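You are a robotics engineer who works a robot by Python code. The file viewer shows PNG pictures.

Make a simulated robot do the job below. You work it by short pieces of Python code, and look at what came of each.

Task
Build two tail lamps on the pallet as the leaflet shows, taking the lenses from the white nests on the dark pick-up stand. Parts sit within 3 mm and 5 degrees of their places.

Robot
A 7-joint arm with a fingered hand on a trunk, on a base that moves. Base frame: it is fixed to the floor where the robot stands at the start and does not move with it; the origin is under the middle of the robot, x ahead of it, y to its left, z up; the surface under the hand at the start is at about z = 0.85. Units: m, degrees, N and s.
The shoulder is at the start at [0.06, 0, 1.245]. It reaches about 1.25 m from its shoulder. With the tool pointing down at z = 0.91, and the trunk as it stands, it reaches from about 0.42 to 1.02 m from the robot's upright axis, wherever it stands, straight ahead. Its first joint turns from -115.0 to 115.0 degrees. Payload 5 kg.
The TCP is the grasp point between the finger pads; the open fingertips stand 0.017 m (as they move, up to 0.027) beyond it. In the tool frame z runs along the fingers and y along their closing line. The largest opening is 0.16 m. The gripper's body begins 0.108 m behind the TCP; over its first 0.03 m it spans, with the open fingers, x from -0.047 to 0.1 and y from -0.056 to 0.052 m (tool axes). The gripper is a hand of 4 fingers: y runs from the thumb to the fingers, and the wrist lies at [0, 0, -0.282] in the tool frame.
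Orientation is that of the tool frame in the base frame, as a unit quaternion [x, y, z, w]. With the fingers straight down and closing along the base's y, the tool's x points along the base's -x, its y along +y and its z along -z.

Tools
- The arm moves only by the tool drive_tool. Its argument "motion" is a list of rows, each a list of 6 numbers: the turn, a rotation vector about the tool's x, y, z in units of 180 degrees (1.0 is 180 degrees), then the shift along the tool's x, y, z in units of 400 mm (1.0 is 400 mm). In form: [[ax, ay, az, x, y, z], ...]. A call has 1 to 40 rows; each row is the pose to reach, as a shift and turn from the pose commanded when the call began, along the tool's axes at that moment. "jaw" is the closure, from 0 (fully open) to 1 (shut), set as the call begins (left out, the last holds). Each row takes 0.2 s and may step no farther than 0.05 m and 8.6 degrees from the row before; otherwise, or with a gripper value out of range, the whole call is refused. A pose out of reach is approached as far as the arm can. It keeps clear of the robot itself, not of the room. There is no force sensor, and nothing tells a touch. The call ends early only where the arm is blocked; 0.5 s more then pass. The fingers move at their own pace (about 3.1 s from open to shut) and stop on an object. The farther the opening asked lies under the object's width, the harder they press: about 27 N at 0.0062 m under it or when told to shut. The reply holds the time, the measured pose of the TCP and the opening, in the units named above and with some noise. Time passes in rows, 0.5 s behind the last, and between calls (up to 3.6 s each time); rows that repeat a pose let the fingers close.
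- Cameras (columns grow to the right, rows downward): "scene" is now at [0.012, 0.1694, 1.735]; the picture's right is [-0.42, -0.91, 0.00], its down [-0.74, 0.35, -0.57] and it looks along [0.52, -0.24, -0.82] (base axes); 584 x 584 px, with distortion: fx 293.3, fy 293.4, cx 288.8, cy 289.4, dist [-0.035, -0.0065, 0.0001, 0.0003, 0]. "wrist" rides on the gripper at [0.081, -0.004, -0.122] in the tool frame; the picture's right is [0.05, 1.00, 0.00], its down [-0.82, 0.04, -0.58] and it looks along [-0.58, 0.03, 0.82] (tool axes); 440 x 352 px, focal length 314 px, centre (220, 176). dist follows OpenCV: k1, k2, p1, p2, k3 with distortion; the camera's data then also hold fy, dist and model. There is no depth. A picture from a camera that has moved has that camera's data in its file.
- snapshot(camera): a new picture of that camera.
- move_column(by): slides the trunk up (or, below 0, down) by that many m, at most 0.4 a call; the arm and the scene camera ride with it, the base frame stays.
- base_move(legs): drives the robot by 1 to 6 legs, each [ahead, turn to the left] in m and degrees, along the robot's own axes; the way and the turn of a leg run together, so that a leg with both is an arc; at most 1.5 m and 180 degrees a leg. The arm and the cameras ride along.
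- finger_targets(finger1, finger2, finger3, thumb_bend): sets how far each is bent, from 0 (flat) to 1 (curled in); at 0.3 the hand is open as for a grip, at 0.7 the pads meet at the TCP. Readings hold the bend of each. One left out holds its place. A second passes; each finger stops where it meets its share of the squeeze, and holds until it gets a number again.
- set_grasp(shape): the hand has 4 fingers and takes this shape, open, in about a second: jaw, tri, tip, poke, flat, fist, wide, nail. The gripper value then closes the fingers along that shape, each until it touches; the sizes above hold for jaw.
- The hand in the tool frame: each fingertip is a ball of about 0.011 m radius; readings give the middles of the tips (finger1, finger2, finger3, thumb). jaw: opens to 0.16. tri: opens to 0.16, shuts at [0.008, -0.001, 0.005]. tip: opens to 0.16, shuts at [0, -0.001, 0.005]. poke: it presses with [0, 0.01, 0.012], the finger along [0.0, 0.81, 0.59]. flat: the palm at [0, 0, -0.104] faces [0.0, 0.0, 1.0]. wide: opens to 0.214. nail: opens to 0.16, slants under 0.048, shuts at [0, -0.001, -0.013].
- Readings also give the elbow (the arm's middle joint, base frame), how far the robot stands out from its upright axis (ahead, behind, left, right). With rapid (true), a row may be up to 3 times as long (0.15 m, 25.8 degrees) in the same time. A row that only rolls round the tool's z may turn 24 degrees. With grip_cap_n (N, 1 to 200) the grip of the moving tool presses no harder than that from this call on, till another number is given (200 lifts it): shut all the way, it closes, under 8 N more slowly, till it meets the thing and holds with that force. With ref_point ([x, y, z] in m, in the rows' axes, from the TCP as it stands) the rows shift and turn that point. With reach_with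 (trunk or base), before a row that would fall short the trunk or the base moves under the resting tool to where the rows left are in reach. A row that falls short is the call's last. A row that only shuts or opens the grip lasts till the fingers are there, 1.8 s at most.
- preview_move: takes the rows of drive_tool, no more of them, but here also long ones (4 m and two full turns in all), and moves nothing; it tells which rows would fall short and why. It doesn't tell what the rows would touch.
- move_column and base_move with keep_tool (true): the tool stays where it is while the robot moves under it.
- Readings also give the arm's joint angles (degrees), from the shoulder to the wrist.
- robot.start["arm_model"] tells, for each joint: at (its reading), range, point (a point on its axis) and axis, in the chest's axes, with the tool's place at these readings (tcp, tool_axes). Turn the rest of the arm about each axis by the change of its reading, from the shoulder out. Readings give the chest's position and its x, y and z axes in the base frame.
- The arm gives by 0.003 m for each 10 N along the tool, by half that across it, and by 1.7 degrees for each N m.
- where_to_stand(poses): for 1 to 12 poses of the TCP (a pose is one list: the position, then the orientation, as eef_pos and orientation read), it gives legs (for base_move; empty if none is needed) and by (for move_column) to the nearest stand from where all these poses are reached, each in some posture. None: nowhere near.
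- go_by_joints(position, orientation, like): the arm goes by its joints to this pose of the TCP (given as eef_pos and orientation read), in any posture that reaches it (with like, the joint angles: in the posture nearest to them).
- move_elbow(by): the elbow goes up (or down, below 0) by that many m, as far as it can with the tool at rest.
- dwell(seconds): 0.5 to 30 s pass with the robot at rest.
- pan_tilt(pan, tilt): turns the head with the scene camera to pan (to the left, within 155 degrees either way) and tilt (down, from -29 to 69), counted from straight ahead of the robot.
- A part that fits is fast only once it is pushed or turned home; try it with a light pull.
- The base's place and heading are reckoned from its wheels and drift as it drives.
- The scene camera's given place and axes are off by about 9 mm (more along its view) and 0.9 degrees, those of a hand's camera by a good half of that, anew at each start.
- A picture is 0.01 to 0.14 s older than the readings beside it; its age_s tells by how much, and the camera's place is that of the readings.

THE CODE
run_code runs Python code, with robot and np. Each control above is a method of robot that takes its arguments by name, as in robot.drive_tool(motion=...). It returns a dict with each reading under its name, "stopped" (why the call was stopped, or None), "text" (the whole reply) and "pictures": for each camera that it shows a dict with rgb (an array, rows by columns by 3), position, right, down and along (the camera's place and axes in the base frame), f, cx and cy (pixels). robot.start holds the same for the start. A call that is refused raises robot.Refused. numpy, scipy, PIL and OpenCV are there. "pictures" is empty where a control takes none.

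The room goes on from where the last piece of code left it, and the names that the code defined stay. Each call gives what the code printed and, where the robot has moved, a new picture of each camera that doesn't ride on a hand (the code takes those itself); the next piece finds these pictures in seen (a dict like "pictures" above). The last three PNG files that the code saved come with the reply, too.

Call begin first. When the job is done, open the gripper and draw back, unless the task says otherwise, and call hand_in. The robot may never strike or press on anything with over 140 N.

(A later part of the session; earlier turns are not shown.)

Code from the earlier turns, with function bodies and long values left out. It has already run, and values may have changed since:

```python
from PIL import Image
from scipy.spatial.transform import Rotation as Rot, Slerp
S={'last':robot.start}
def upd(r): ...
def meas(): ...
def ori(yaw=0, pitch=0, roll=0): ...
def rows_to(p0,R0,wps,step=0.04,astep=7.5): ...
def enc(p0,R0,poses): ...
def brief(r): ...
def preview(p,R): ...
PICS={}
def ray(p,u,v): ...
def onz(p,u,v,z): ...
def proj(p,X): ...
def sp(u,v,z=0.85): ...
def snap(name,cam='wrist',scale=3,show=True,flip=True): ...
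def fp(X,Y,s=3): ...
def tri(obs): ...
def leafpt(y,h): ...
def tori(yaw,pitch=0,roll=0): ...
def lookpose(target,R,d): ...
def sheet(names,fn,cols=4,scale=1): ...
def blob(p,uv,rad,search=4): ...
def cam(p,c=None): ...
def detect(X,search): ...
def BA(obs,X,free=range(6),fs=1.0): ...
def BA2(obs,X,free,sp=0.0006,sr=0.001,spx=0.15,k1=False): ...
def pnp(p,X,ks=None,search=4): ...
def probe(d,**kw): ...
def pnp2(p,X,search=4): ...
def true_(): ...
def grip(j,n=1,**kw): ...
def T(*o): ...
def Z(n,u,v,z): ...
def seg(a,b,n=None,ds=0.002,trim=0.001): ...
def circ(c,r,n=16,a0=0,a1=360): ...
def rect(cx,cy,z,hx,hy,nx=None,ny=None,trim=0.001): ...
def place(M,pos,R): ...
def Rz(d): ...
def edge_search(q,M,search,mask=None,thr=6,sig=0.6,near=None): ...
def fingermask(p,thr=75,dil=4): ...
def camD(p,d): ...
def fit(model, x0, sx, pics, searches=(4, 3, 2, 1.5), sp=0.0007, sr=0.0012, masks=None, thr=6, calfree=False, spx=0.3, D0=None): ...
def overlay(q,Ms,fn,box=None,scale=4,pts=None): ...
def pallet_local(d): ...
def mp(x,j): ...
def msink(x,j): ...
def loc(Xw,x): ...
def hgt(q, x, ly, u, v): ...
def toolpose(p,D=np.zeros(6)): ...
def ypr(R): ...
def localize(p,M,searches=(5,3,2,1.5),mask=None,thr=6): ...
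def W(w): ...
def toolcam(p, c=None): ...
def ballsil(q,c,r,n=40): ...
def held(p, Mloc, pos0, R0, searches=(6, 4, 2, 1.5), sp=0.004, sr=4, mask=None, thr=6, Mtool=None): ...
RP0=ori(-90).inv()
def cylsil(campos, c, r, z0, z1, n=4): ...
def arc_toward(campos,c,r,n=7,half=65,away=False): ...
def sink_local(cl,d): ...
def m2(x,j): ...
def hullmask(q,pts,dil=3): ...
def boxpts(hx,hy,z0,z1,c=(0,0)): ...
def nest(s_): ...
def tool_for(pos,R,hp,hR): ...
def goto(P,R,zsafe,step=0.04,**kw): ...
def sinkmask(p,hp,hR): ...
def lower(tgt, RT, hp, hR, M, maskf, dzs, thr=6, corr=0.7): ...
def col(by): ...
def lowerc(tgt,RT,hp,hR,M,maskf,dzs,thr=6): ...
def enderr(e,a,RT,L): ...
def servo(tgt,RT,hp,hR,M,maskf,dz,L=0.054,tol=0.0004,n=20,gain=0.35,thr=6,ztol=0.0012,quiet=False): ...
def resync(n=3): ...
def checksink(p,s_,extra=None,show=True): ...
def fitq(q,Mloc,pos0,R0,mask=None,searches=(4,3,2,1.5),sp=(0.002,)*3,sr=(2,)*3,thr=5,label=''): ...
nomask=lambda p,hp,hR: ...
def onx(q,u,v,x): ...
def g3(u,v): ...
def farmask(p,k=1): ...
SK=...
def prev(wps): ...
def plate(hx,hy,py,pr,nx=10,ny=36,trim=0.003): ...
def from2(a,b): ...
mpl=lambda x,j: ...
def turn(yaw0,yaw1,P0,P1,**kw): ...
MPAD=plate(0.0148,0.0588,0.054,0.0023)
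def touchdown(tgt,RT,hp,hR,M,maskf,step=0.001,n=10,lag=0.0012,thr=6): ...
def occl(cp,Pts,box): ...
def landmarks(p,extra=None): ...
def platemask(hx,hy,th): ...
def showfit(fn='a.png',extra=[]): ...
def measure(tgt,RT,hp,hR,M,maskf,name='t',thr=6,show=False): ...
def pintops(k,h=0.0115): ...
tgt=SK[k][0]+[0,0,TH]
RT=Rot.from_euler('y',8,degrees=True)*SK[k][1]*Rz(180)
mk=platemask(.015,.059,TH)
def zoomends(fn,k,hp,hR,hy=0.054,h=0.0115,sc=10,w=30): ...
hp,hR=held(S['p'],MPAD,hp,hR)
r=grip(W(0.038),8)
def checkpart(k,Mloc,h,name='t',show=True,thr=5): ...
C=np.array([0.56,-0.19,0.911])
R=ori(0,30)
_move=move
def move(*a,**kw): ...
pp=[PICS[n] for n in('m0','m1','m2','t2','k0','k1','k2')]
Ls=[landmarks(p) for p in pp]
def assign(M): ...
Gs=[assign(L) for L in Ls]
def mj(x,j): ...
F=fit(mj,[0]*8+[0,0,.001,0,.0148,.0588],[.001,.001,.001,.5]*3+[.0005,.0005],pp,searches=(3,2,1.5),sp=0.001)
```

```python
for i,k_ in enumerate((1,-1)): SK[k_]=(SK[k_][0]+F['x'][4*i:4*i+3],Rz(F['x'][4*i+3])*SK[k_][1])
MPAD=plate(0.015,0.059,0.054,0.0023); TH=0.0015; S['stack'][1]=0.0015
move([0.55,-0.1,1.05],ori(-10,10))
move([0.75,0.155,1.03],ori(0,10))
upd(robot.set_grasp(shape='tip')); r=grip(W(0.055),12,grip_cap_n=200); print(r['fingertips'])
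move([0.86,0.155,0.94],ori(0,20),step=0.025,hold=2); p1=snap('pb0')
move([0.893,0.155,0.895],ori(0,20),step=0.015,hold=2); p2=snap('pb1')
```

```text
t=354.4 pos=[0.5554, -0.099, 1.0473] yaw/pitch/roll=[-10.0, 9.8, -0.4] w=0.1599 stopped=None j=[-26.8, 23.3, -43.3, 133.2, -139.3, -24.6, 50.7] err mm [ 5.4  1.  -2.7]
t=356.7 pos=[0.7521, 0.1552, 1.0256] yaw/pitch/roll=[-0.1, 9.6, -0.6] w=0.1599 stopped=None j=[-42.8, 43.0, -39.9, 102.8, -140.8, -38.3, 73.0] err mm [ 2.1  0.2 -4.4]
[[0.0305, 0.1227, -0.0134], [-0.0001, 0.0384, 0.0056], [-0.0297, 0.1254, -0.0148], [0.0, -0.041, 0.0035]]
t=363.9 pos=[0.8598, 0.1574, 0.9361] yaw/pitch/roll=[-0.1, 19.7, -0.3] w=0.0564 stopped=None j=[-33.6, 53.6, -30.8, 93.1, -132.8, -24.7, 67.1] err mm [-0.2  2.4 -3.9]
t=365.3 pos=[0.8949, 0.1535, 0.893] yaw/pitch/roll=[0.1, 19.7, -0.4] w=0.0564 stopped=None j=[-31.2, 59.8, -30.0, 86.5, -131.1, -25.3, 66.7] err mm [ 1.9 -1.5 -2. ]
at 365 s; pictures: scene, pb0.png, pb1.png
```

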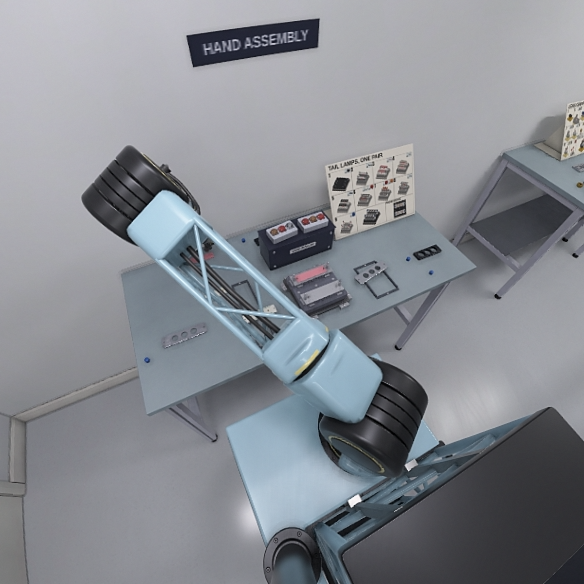

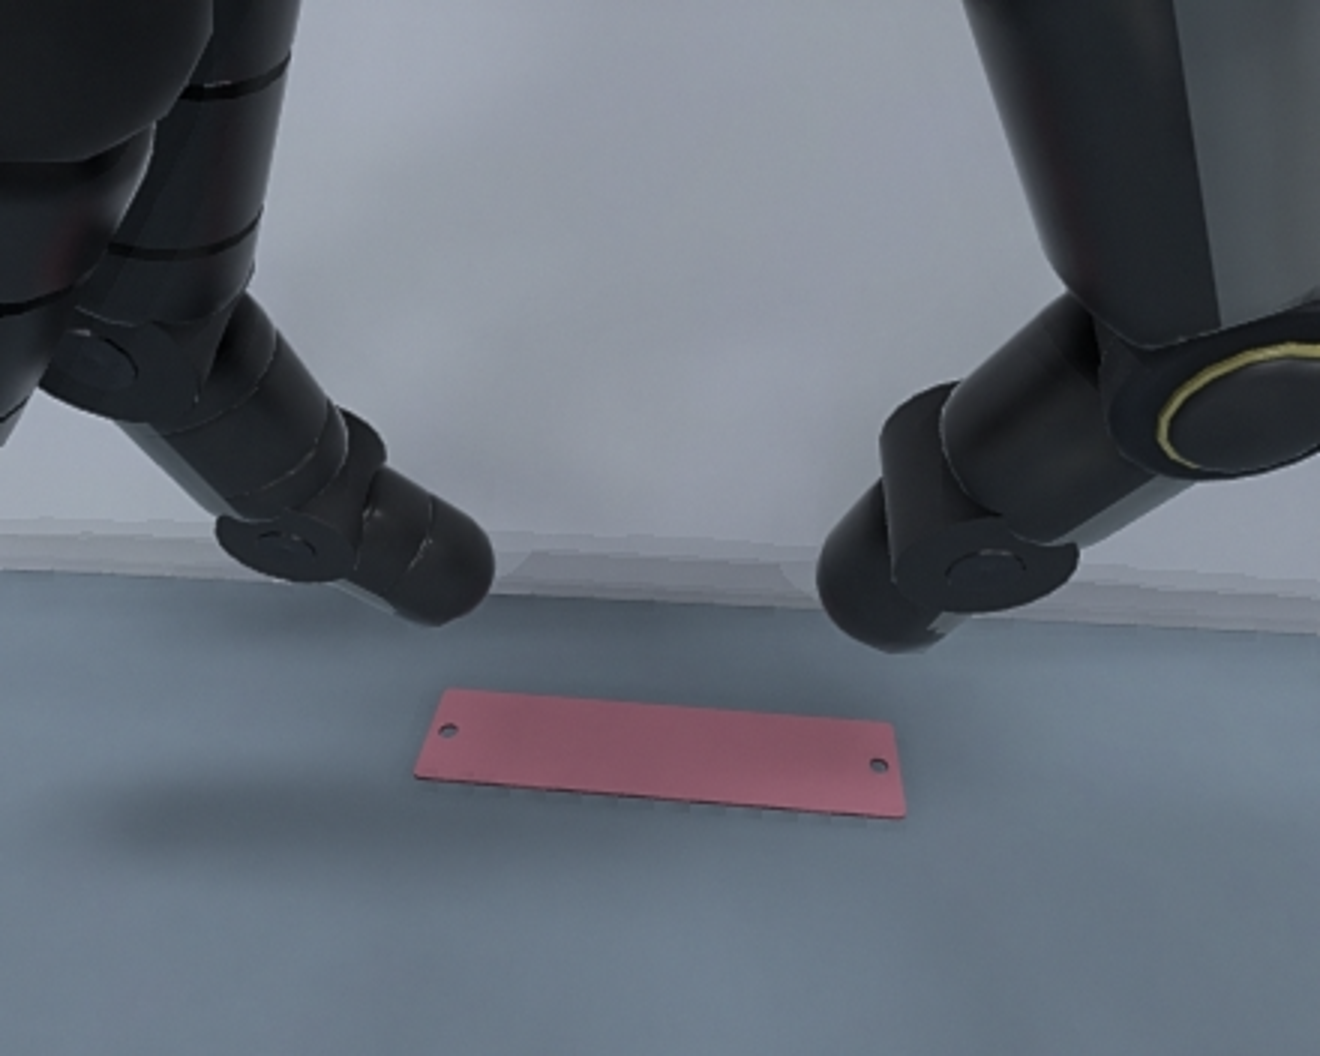

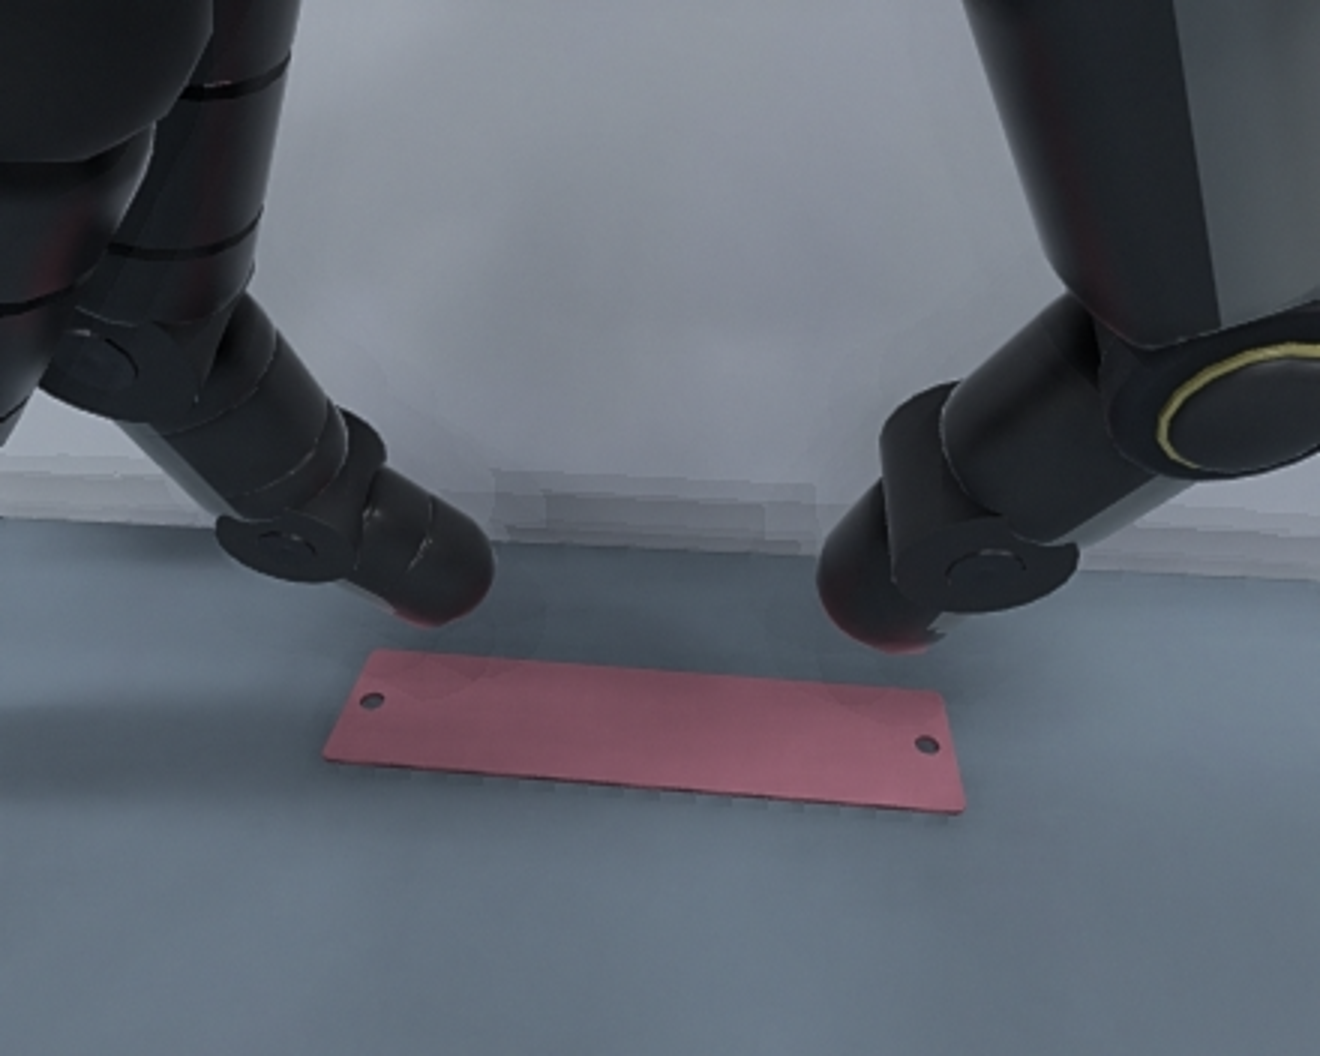

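```python
x0=from2(Z('pb1',371,701,.8518),Z('pb1',927,744,.8518)); 
mfix=lambda Mloc: (lambda x,j: place(Mloc,x[:3],Rz(x[3])))
F=fit(mfix(MPAD),x0,[.003,.003,.0005,2],[PICS['pb0'],PICS['pb1'],PICS['sv6']]); PADB=F['x']; print(PADB,F['rms'])
Rd=ori(PADB[3],20); RB=Rz(PADB[3]); MB=place(MPAD,PADB[:3],RB)
hp0=np.array([0,-0.001,0.005])+Rd.inv().apply([0,0,-0.012]); hR0=Rd.inv()*RB
Pg,_=tool_for(PADB[:3]+[0.002,0,0],RB,hp0,hR0)
move(Pg+[0,0,0.012],Rd,step=0.01)
servo(PADB[:3]+[0.002,0,0],RB,hp0,hR0,MB,nomask,0.005,tol=0.0012,quiet=True)
e=touchdown(PADB[:3],RB,hp0,hR0,MB,nomask,lag=0.0015)
```

```text
[ 0.89346673  0.15453254  0.85201551 -2.25622652] 0.1276632026649385
t=366.2 pos=[0.8949, 0.1545, 0.8768] yaw/pitch/roll=[-1.9, 19.9, -0.4] w=0.0564 stopped=None j=[-31.5, 61.3, -30.2, 85.6, -131.1, -24.9, 69.5] err mm [ 1.1 -1.1 -3.9]
 servo 0 [ 0.72 -1.05  9.27] [-0.33  0.12  0.09] end 1.33 0.09 105
 servo 1 [ 0.43 -0.75  5.39] [-0.27  0.18  0.07] end 0.9 0.11 102
 down 1.0 [ 2.46 -0.58  4.54] [-0.24  0.2   0.11] lag 0.17 [ 0.0384  0.0056 -0.041   0.0035]
 down 2.0 [ 2.68 -0.3   3.41] [-0.26  0.16  0.14] lag 0.04 [ 0.0384  0.0056 -0.041   0.0035]
 down 3.0 [ 2.63 -0.3   3.32] [-0.19  0.14  0.11] lag 0.94 [ 0.0384  0.0056 -0.041   0.0035]
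 down 4.0 [2.62 0.   3.18] [-0.13  0.14  0.1 ] lag 1.81 [ 0.0384  0.0056 -0.041   0.0035]
at 368 s; pictures: scene
```

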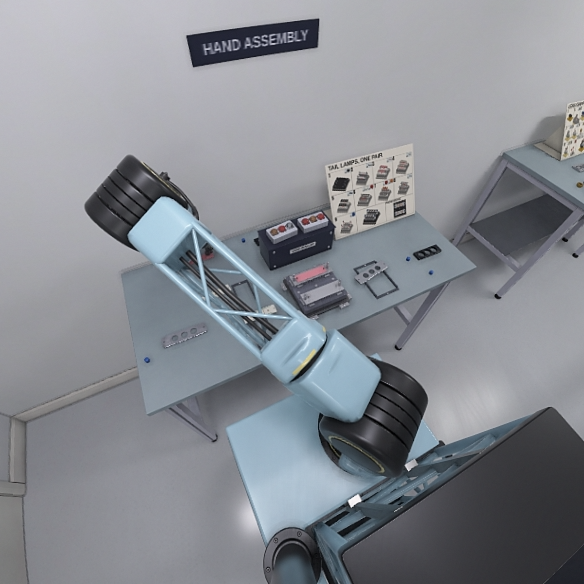

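```python
snap('t')
move(S['cmd'][0]+[-0.015,0,0],step=0.003); snap('t2')
```

```text
t=369.8 pos=[0.8788, 0.155, 0.8713] yaw/pitch/roll=[-2.0, 19.9, -0.1] w=0.0532 stopped=None j=[-31.5, 60.4, -28.9, 88.4, -129.8, -22.5, 67.5] err mm [ 0.3 -1.  -1.8]
at 370 s; pictures: scene, t.png, t2.png
```

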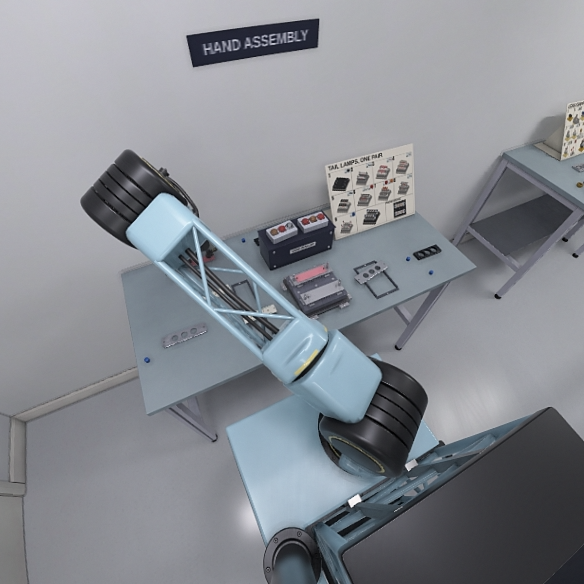

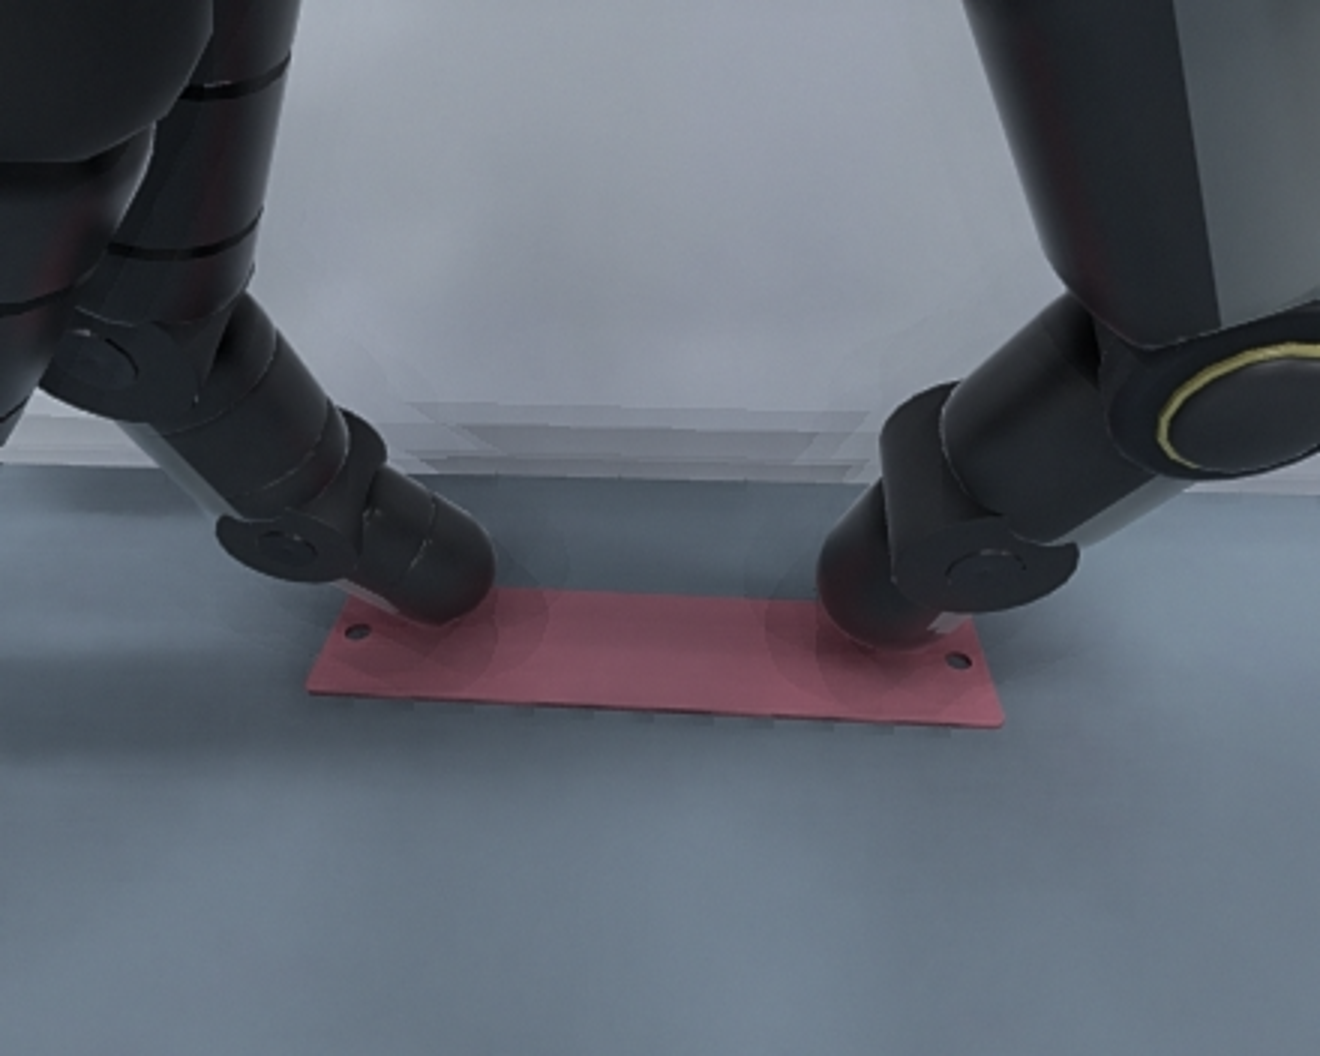

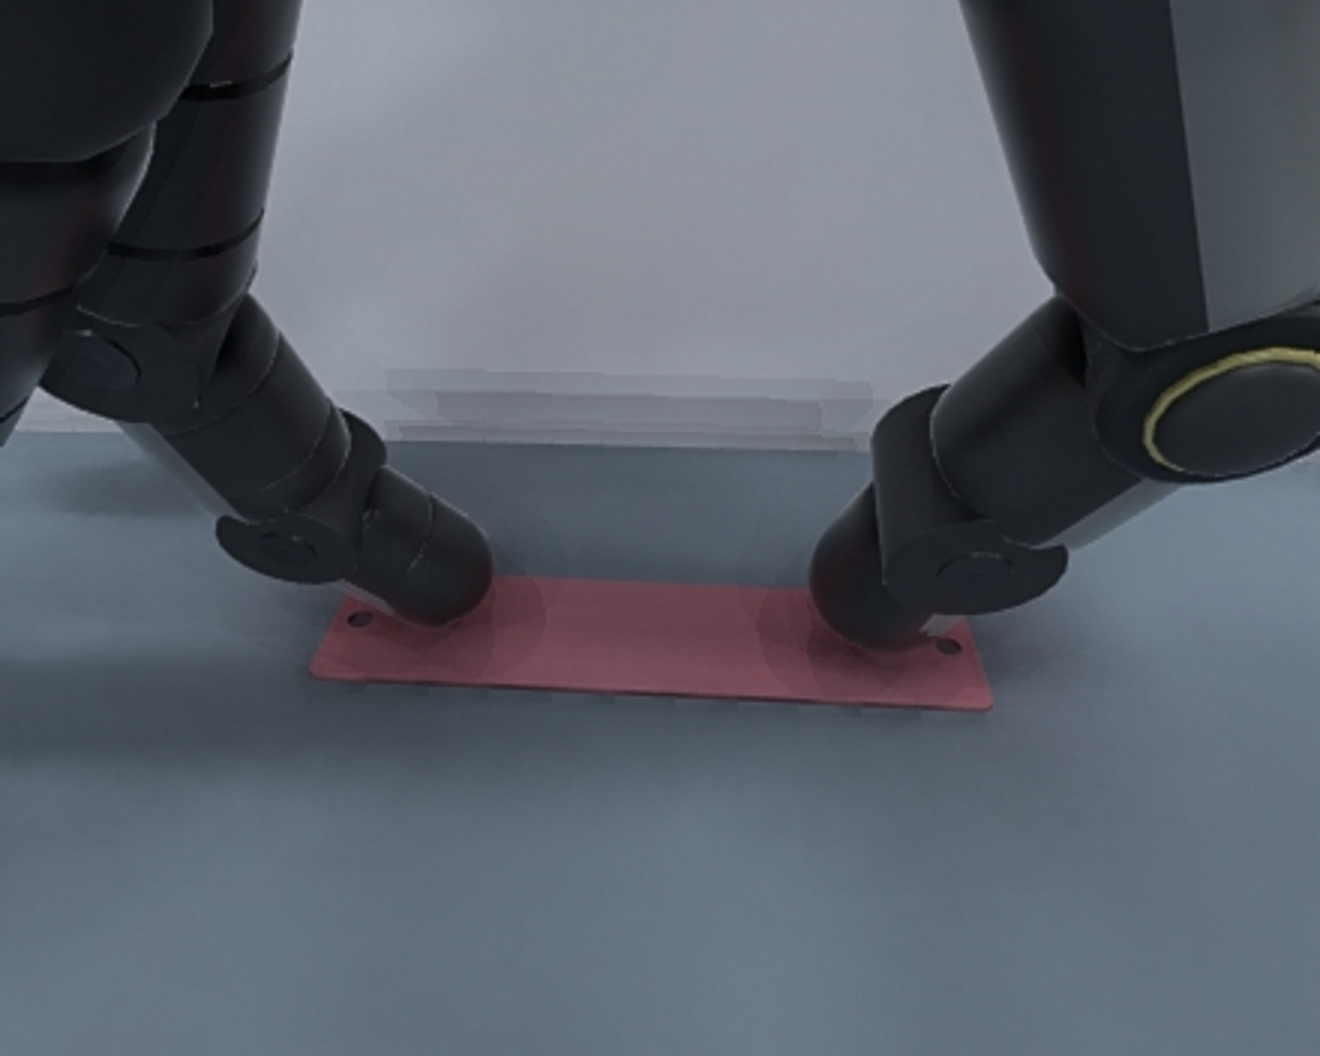

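```python
hp1,hR1=held(PICS['t2'],MPAD,hp0+Rd.inv().apply([0.001,0,-0.003]),hR0,searches=(8,5,3,2))
move(S['cmd'][0]+[0,0,-0.001],verbose=False)
for i in range(4):
    move(S['cmd'][0]+[-0.012,0.026,0],step=0.004); p=snap('t',show=False)
    hp2,hR2=held(p,MPAD,hp1,hR1,searches=(10,6,3,2)); d=Rd.apply(hp2-hp1); print(np.round(d*1e3,1)); hp1,hR1=hp2,hR2
    if np.linalg.norm(d)>0.005: break
snap('t')
```

```text
held pos [ 4.03 -0.21 19.89] rot [15.63 15.67 89.14] sd [0.08 0.21 0.13] [0.6  0.15 0.3 ] rms 0.115 77 / 120
t=372.4 pos=[0.8669, 0.18, 0.8714] yaw/pitch/roll=[-2.1, 19.9, -0.1] w=0.0551 stopped=None j=[-34.0, 60.1, -29.1, 89.4, -130.3, -21.9, 70.0] err mm [ 0.4 -2.  -0.7]
held pos [ 1.56 -1.65 17.94] rot [15.66 16.83 88.44] sd [1.81 1.27 3.22] [1.36 1.02 0.71] rms 0.132 50 / 120
[ 1.6 -1.5  2.7]
t=374.5 pos=[0.8567, 0.2068, 0.8715] yaw/pitch/roll=[-2.1, 19.9, 0.0] w=0.0534 stopped=None j=[-37.0, 60.1, -30.0, 90.1, -129.6, -21.9, 71.7] err mm [ 2.2 -1.2 -0.6]
held pos [ 0.85 -1.64 17.66] rot [16.45 16.69 88.4 ] sd [1.91 4.   3.36] [1.53 1.04 0.81] rms 0.093 41 / 120
[ 0.6 -0.   0.5]
t=376.6 pos=[0.8427, 0.2319, 0.8708] yaw/pitch/roll=[-1.9, 19.9, -0.2] w=0.0591 stopped=None j=[-40.3, 60.3, -31.4, 90.8, -129.2, -22.1, 73.9] err mm [ 0.2 -2.1 -1.3]
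held pos [-2.07 -1.68 16.21] rot [17.06 17.65 89.4 ] sd [1.98 4.   3.34] [1.37 0.98 0.82] rms 0.079 38 / 120
[ 2.2 -0.1  2.4]
t=378.6 pos=[0.832, 0.2589, 0.87] yaw/pitch/roll=[-2.1, 19.8, -0.1] w=0.0542 stopped=None j=[-42.7, 60.4, -31.7, 91.2, -129.6, -21.9, 76.5] err mm [ 1.5 -1.1 -2.1]
held pos [-3.22 -1.7  15.41] rot [17.68 16.47 88.3 ] sd [2.56 4.   3.41] [3.86 3.92 3.68] rms 0.254 2 / 120
[ 0.8 -0.   1.1]
at 379 s; pictures: scene, t.png
```

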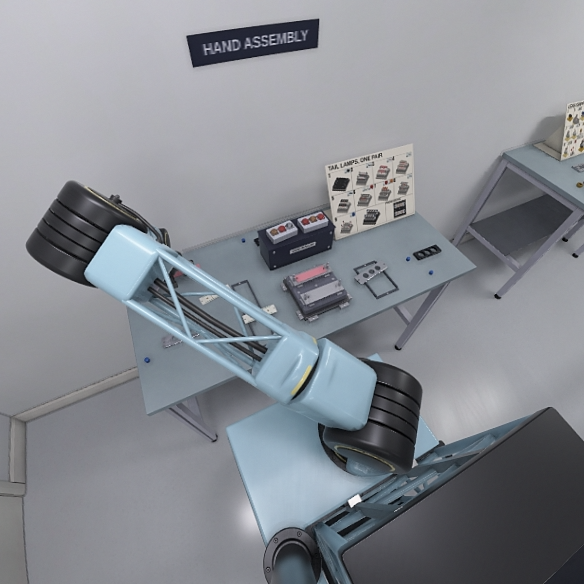

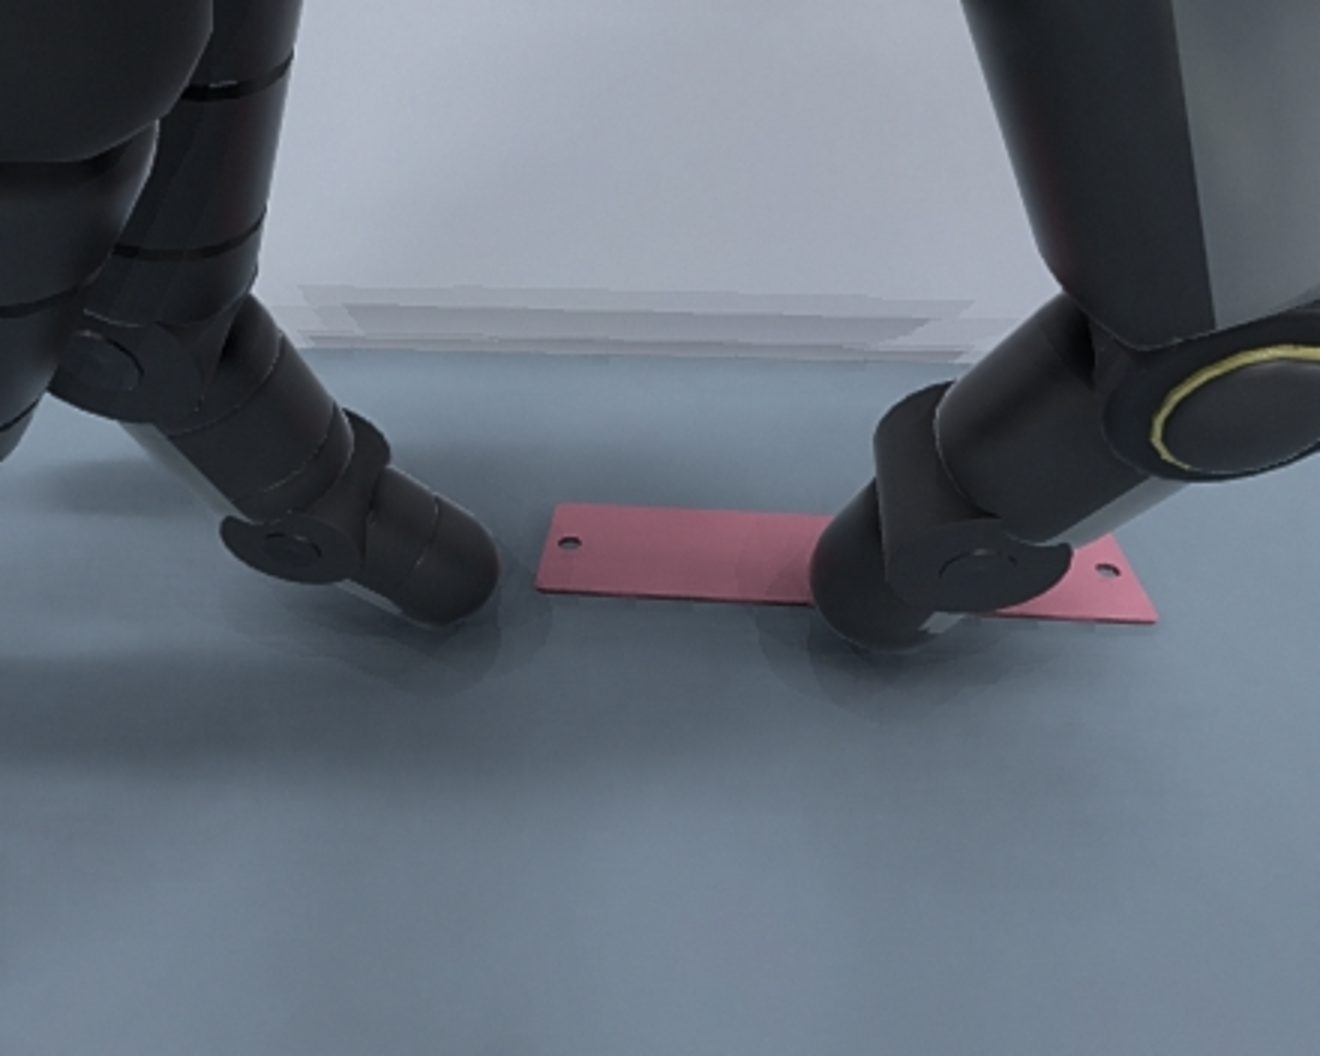

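```python
x0=from2(Z('t',569,543,.8518),Z('t',1107,570,.8518)); print(x0)
move(S['cmd'][0]+[0,0,0.02],step=0.01)
move([x0[0],x0[1],0.892],step=0.02,hold=1); p=snap('pb2')
F=fit(mfix(MPAD),x0,[.003,.003,.0005,2],[PICS['t'],PICS['pb2']]); PADB=F['x']; print(PADB,F['rms'],F['n'])
```

```text
[np.float64(0.85585), np.float64(0.22265000000000001), np.float64(0.8518), np.float64(-2.9234287237045313)]
t=379.4 pos=[0.8314, 0.2599, 0.8869] yaw/pitch/roll=[-2.0, 19.7, -0.1] w=0.0556 stopped=None j=[-43.9, 59.3, -33.3, 91.6, -130.1, -23.4, 77.1] err mm [ 0.9 -0.1 -5.2]
t=380.4 pos=[0.8573, 0.2245, 0.8855] yaw/pitch/roll=[-2.1, 19.7, -0.2] w=0.0558 stopped=None j=[-39.4, 59.9, -32.3, 89.4, -130.5, -24.1, 74.5] err mm [ 1.4  1.8 -6.5]
[ 0.8566757   0.22171593  0.85126737 -3.01978616] 0.09120794834178307 205
at 380 s; pictures: scene, pb2.png
```

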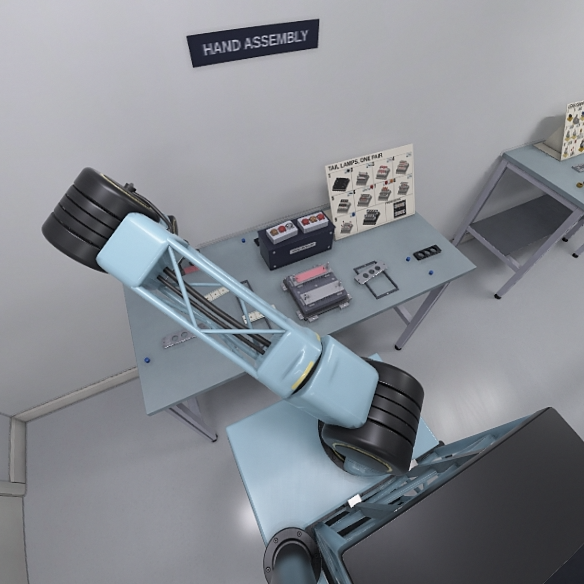

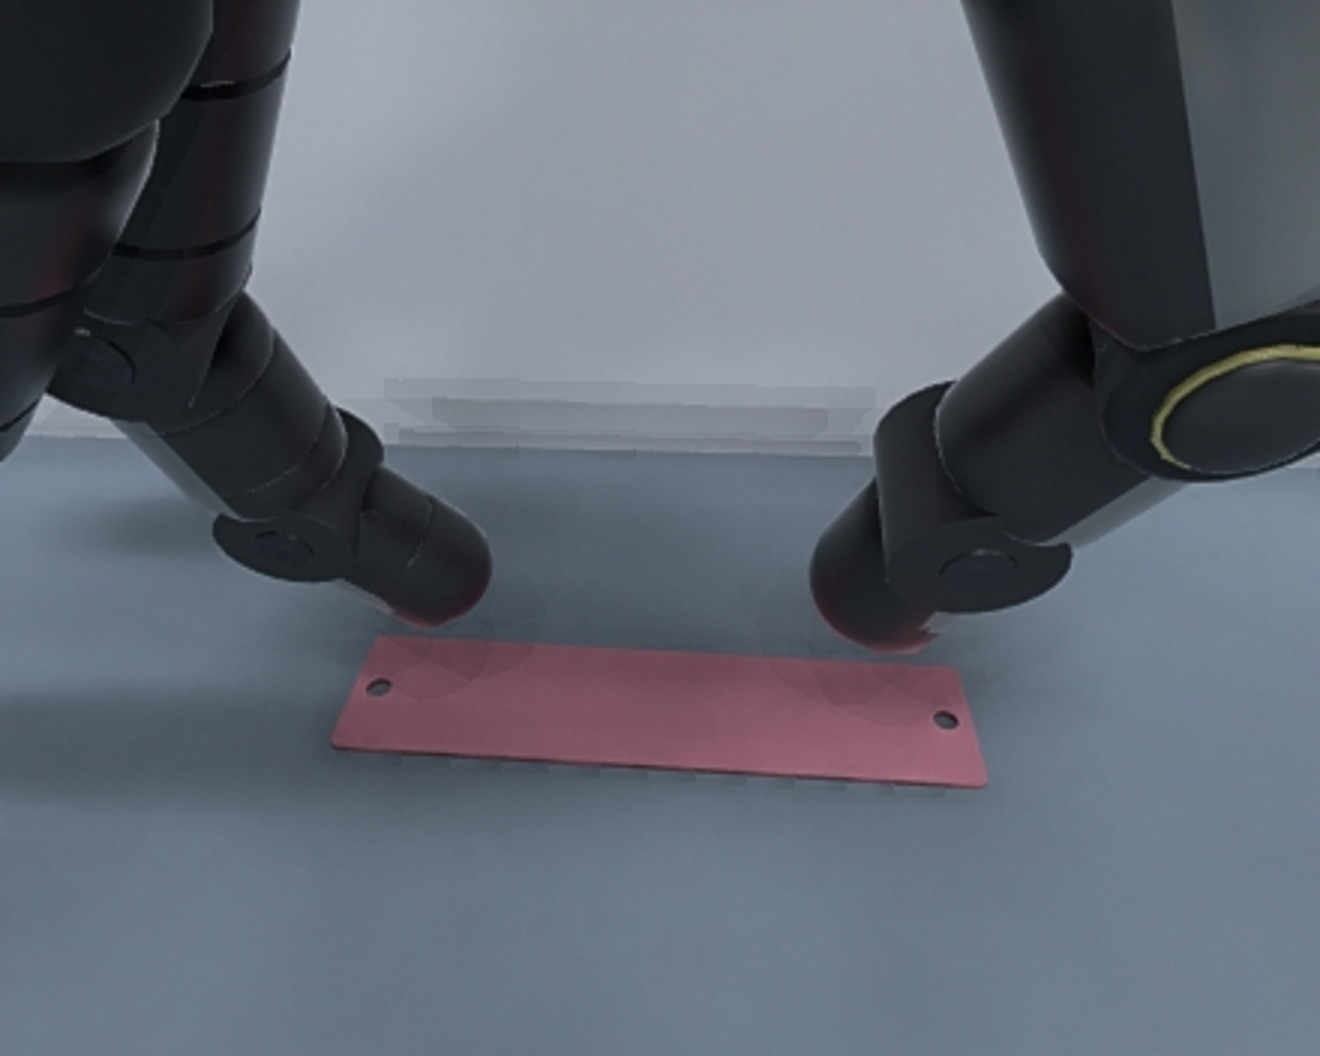

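```python
S['cmd']=(S['cmd'][0]+[0.0012,0.0005,-0.005],S['cmd'][1])
move([0.80,0.22,0.96],ori(0,10),step=0.02)
turn(0,90+PADB[3],[0.80,0.22,0.96],[0.74,0.222,0.96])
upd(robot.set_grasp(shape='nail')); r=grip(W(0.040),10); print(r['width'],r['fingertips'])
RB=Rz(PADB[3]+180); MB=place(MPAD,PADB[:3],RB); hp0=np.array([0,-0.0012,0.0])
Pg,Rg=tool_for(PADB[:3],RB,hp0,RP0)
move(Pg+[-0.02,0,0.05],Rg,step=0.02); move(Pg+[0,0,0.02],Rg,step=0.008)
servo(PADB[:3],RB,hp0,RP0,MB,nomask,0.008,tol=0.0008,quiet=True); p=snap('t')
```

```text
t=382.0 pos=[0.798, 0.2193, 0.9607] yaw/pitch/roll=[0.3, 9.9, -0.4] w=0.0558 stopped=None j=[-42.9, 52.8, -37.4, 93.1, -137.0, -38.6, 76.6] err mm [-2.  -0.7  0.7]
t=384.8 pos=[0.7416, 0.222, 0.9605] yaw/pitch/roll=[86.9, -0.4, -0.1] w=0.0558 stopped=None j=[-41.4, 50.6, -33.9, 94.4, -144.1, -46.3, -5.2] err mm [1.6 0.  0.5]
0.0396 [[0.0305, 0.1239, -0.0139], [0.0, 0.0312, -0.0118], [-0.03, 0.1218, -0.0124], [0.0001, -0.0332, -0.0134]]
t=392.0 pos=[0.8344, 0.2213, 0.9029] yaw/pitch/roll=[86.8, -0.5, -0.0] w=0.0396 stopped=None j=[-35.1, 62.8, -33.0, 76.3, -142.6, -52.0, -3.6] err mm [-1.1 -0.5  1.6]
t=393.4 pos=[0.8537, 0.2229, 0.8738] yaw/pitch/roll=[86.8, -0.4, -0.1] w=0.0396 stopped=None j=[-33.5, 66.8, -32.7, 71.5, -141.8, -52.4, -3.1] err mm [-1.8  1.1  2.5]
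 servo 0 [-1.17 -0.23 23.15] [-0.54 -0.06 -0.36] end 1.52 0.14 120
 servo 3 [-0.22 -0.43  8.19] [-0.61  0.12  0.04] end 0.5 0.15 115
at 395 s; pictures: scene, t.png
```

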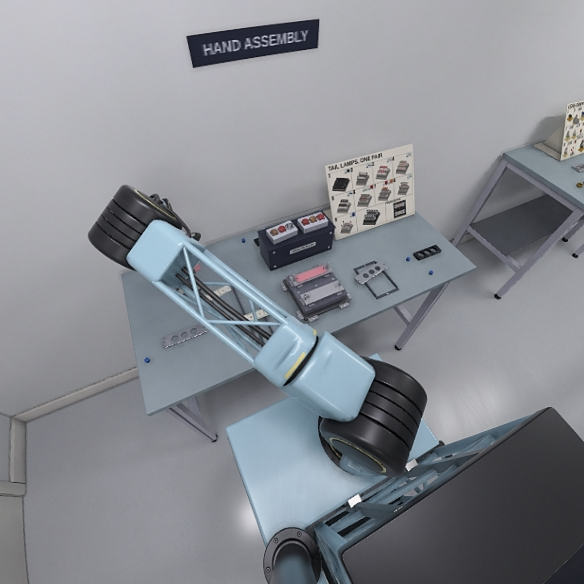

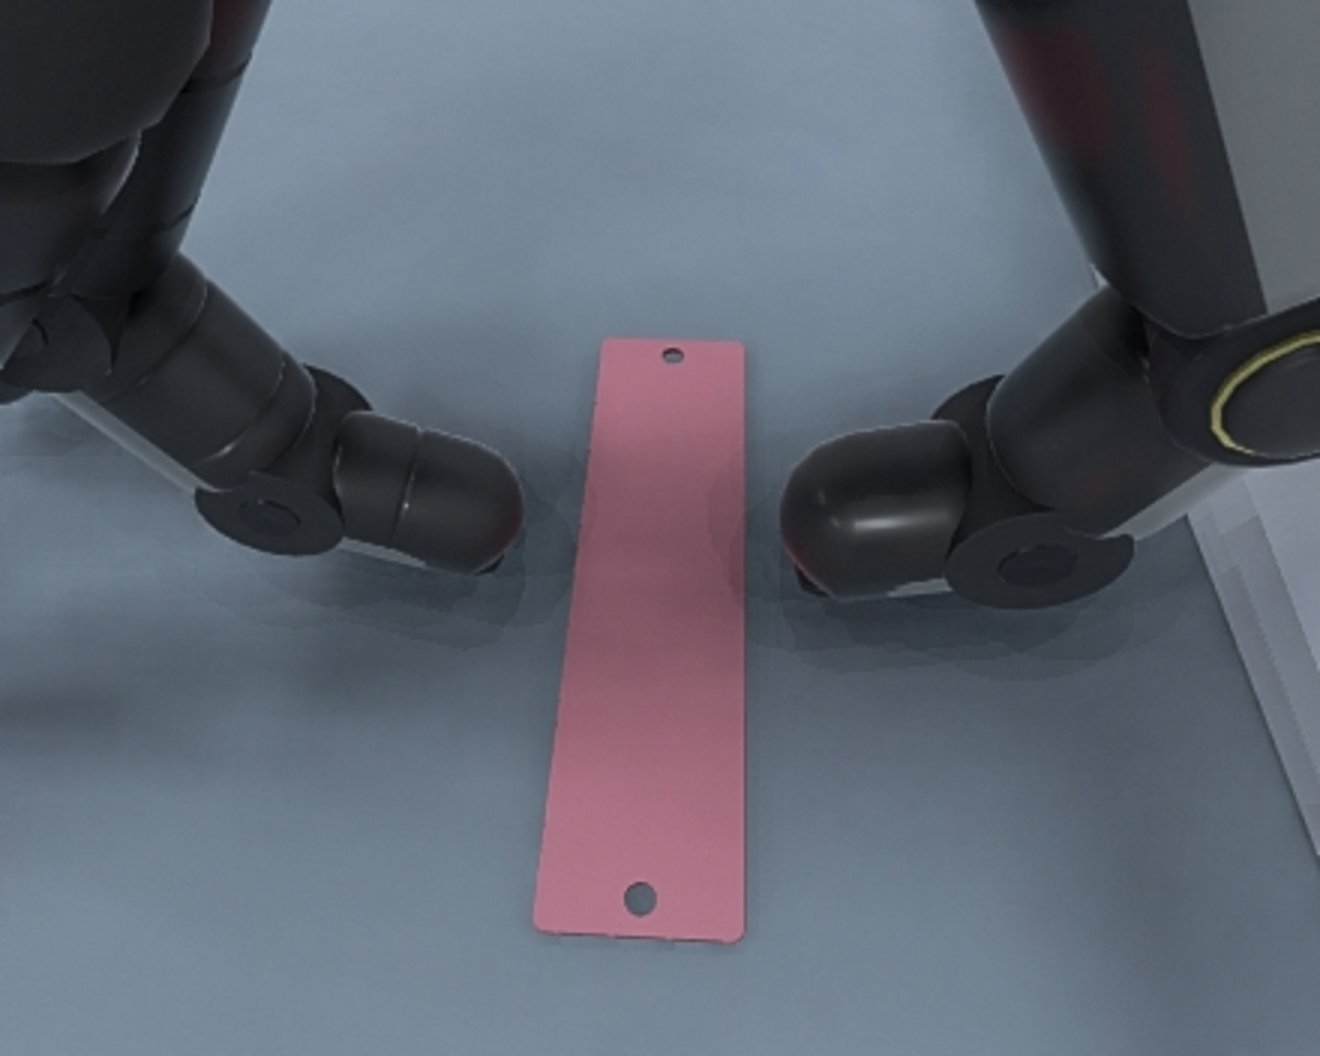

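```python
def untilt(a):
    # my record of the commanded turn is off by a: put the record right, then command the wanted turn
    p0,R0=S['cmd']; S['cmd']=(p0,Rot.from_rotvec([a[0],a[1],0])*R0); move(p0,R0,verbose=False)
untilt(np.radians([-0.55,0.05,0]))
lower(PADB[:3],RB,hp0,RP0,MB,nomask,[-0.006])
e=touchdown(PADB[:3],RB,hp0,RP0,MB,nomask,lag=0.0018)
r=grip(1.0,10,grip_cap_n=5); print(r['width'],r['fingertips'])
p=snap('h3',show=False)
move(S['cmd'][0]+[0,0,0.024],step=0.008); print(S['last']['fingertips'])
p=snap('h4'); hp,hR=held(p,MPAD,[0,-0.001,-0.003],RP0)
```

```text
lower -6.0 [-0.23 -1.28  1.64] [-0.08 -0.02  0.02] 0.1 104 0.0396 None
 down 1.0 [-0.08 -1.35  1.91] [-0.12 -0.03  0.02] lag 1.28 [ 0.0312 -0.0118 -0.0332 -0.0134]
 down 2.0 [-0.27 -1.94  0.23] [-0.15 -0.04  0.03] lag 0.59 [ 0.0312 -0.0118 -0.0332 -0.0134]
 down 3.0 [-0.2  -1.85  0.28] [-0.13 -0.05  0.04] lag 1.64 [ 0.0312 -0.0118 -0.0332 -0.0134]
 down 4.0 [ 0.06 -1.51 -1.28] [-0.08 -0.04  0.01] lag 1.08 [ 0.0312 -0.0118 -0.0332 -0.0134]
 down 5.0 [-0.13 -2.   -1.62] [-0.13 -0.05  0.03] lag 1.75 [ 0.0311 -0.0113 -0.0332 -0.0134]
 down 6.0 [ 0.08 -1.9  -2.  ] [-0.06 -0.09  0.01] lag 2.36 [ 0.0309 -0.0129 -0.0332 -0.0134]
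0.0203 [[0.0307, 0.1157, -0.0074], [-0.0001, 0.0199, -0.0112], [-0.0302, 0.1162, -0.0069], [0.0002, -0.0258, -0.0142]]
t=402.5 pos=[0.8547, 0.2208, 0.8705] yaw/pitch/roll=[87.1, 0.2, -0.1] w=0.0204 stopped=None j=[-33.2, 67.0, -32.6, 71.5, -141.0, -52.3, -4.3] err mm [-1.2 -1.6  1.8]
[[0.0305, 0.1002, 0.0026], [-0.0001, 0.0199, -0.0112], [-0.0302, 0.1101, -0.003], [0.0002, -0.0258, -0.0142]]
held pos [-1.44 -2.17 -2.06] rot [-0.58  0.12  0.02] sd [0.11 0.03 0.25] [0.54 0.17 0.03] rms 0.105 82 / 120
at 402 s; pictures: scene, h4.png
```

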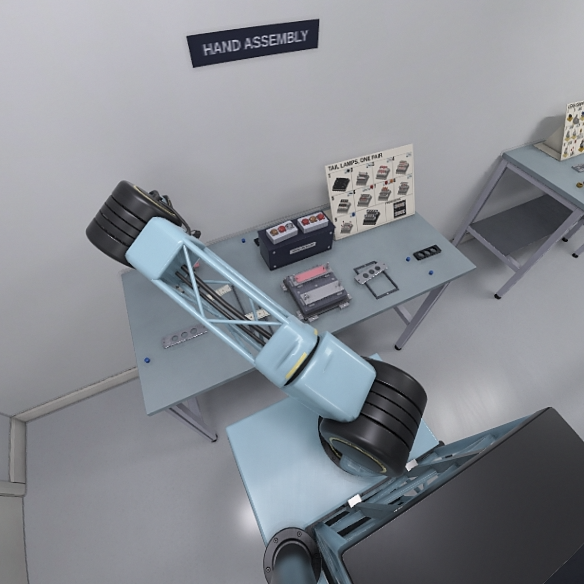

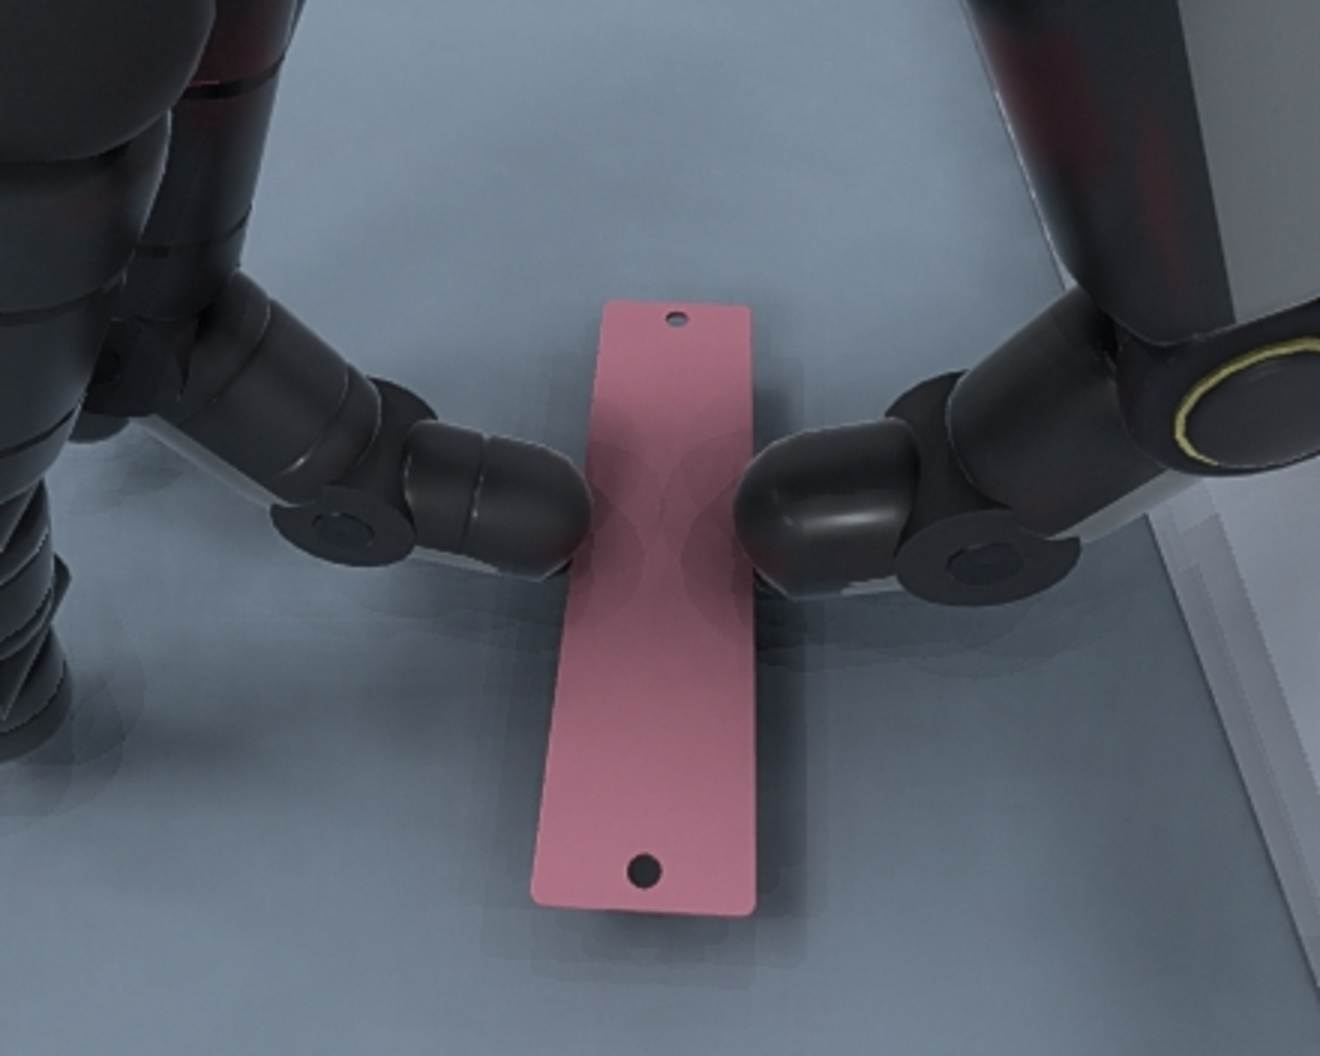

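```python
def hover(k,h,Mloc,hp,hR,mk,tilt=0,flip=180,via=(),dz1=0.04,dz2=0.0135,zs=0.98):
    tgt=SK[k][0]+[0,0,h]; RT=Rot.from_euler('y',tilt,degrees=True)*SK[k][1]*Rz(flip)
    Pt,Rt_=tool_for(tgt+[0,0,dz1],RT,hp,hR); p0,R0=S['cmd']
    wps=[(np.r_[p0[:2],max(zs,p0[2])],R0)]+list(via)+[(np.r_[Pt[:2],max(zs,Pt[2]+0.001)],Rt_),(Pt,Rt_)]
    t=prev(wps+[(Pt-[0,0,dz1],Rt_)]); 
    if 'every row' not in t: print(t); raise RuntimeError('reach')
    move(wps=wps,step=0.02,hold=1)
    p=snap('t',show=False); hp,hR=held(p,Mloc,hp,hR)
    servo(tgt,RT,hp,hR,landmarks,mk,dz1-0.004,tol=0.0012,quiet=True)
    return tgt,RT,hp,hR
k=-1; mk=platemask(.015,.059,TH)
tgt,RT,hp,hR=hover(k,TH,MPAD,hp,hR,mk,via=[([0.55,0.05,0.98],ori(90))])
lower(tgt,RT,hp,hR,landmarks,mk,[-0.012,-0.009]); hp,hR=held(S['p'],MPAD,hp,hR)
ok,e,a=servo(tgt,RT,hp,hR,landmarks,mk,0.0135,tol=0.0006,n=25,gain=0.3,quiet=True)
showfit(extra=[pintops(k)]); zoomends('b.png',k,hp,hR)
```

```text
t=410.9 pos=[0.4961, -0.1904, 0.9507] yaw/pitch/roll=[89.5, 0.3, -0.3] w=0.0203 stopped=None j=[-0.9, 33.3, -28.4, 131.5, -138.4, -23.8, -61.8] err mm [ 0.6  0.7 -0.2]
held pos [-1.36 -2.18 -2.06] rot [-0.    0.07  0.09] sd [0.08 0.03 0.18] [0.58 0.12 0.03] rms 0.132 100 / 120
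 servo 0 [-0.88  0.08 41.39] [ 0.26 -0.2  -0.22] end 1.09 0.08 94
 servo 1 [ 0.13 -0.06 35.45] [ 0.21 -0.2  -0.3 ] end 0.41 0.12 108
 lower -12.0 [-1.21 -1.5  22.94] [ 0.27 -0.3  -0.25] 0.15 182 0.0203 None
 lower -9.0 [-0.78 -0.71 14.91] [ 0.2  -0.32 -0.22] 0.16 181 0.0203 None
held pos [-1.41 -2.23 -2.09] rot [-0.02  0.17  0.1 ] sd [0.08 0.03 0.19] [0.55 0.13 0.03] rms 0.123 94 / 120
 servo 0 [-0.7  -0.67 14.95] [ 0.09 -0.29 -0.21] end 1.12 0.15 174
 servo 6 [-0.37 -0.17 14.06] [ 0.35 -0.41  0.13] end 0.52 0.17 178
at 417 s; pictures: scene, a.png, b.png
```

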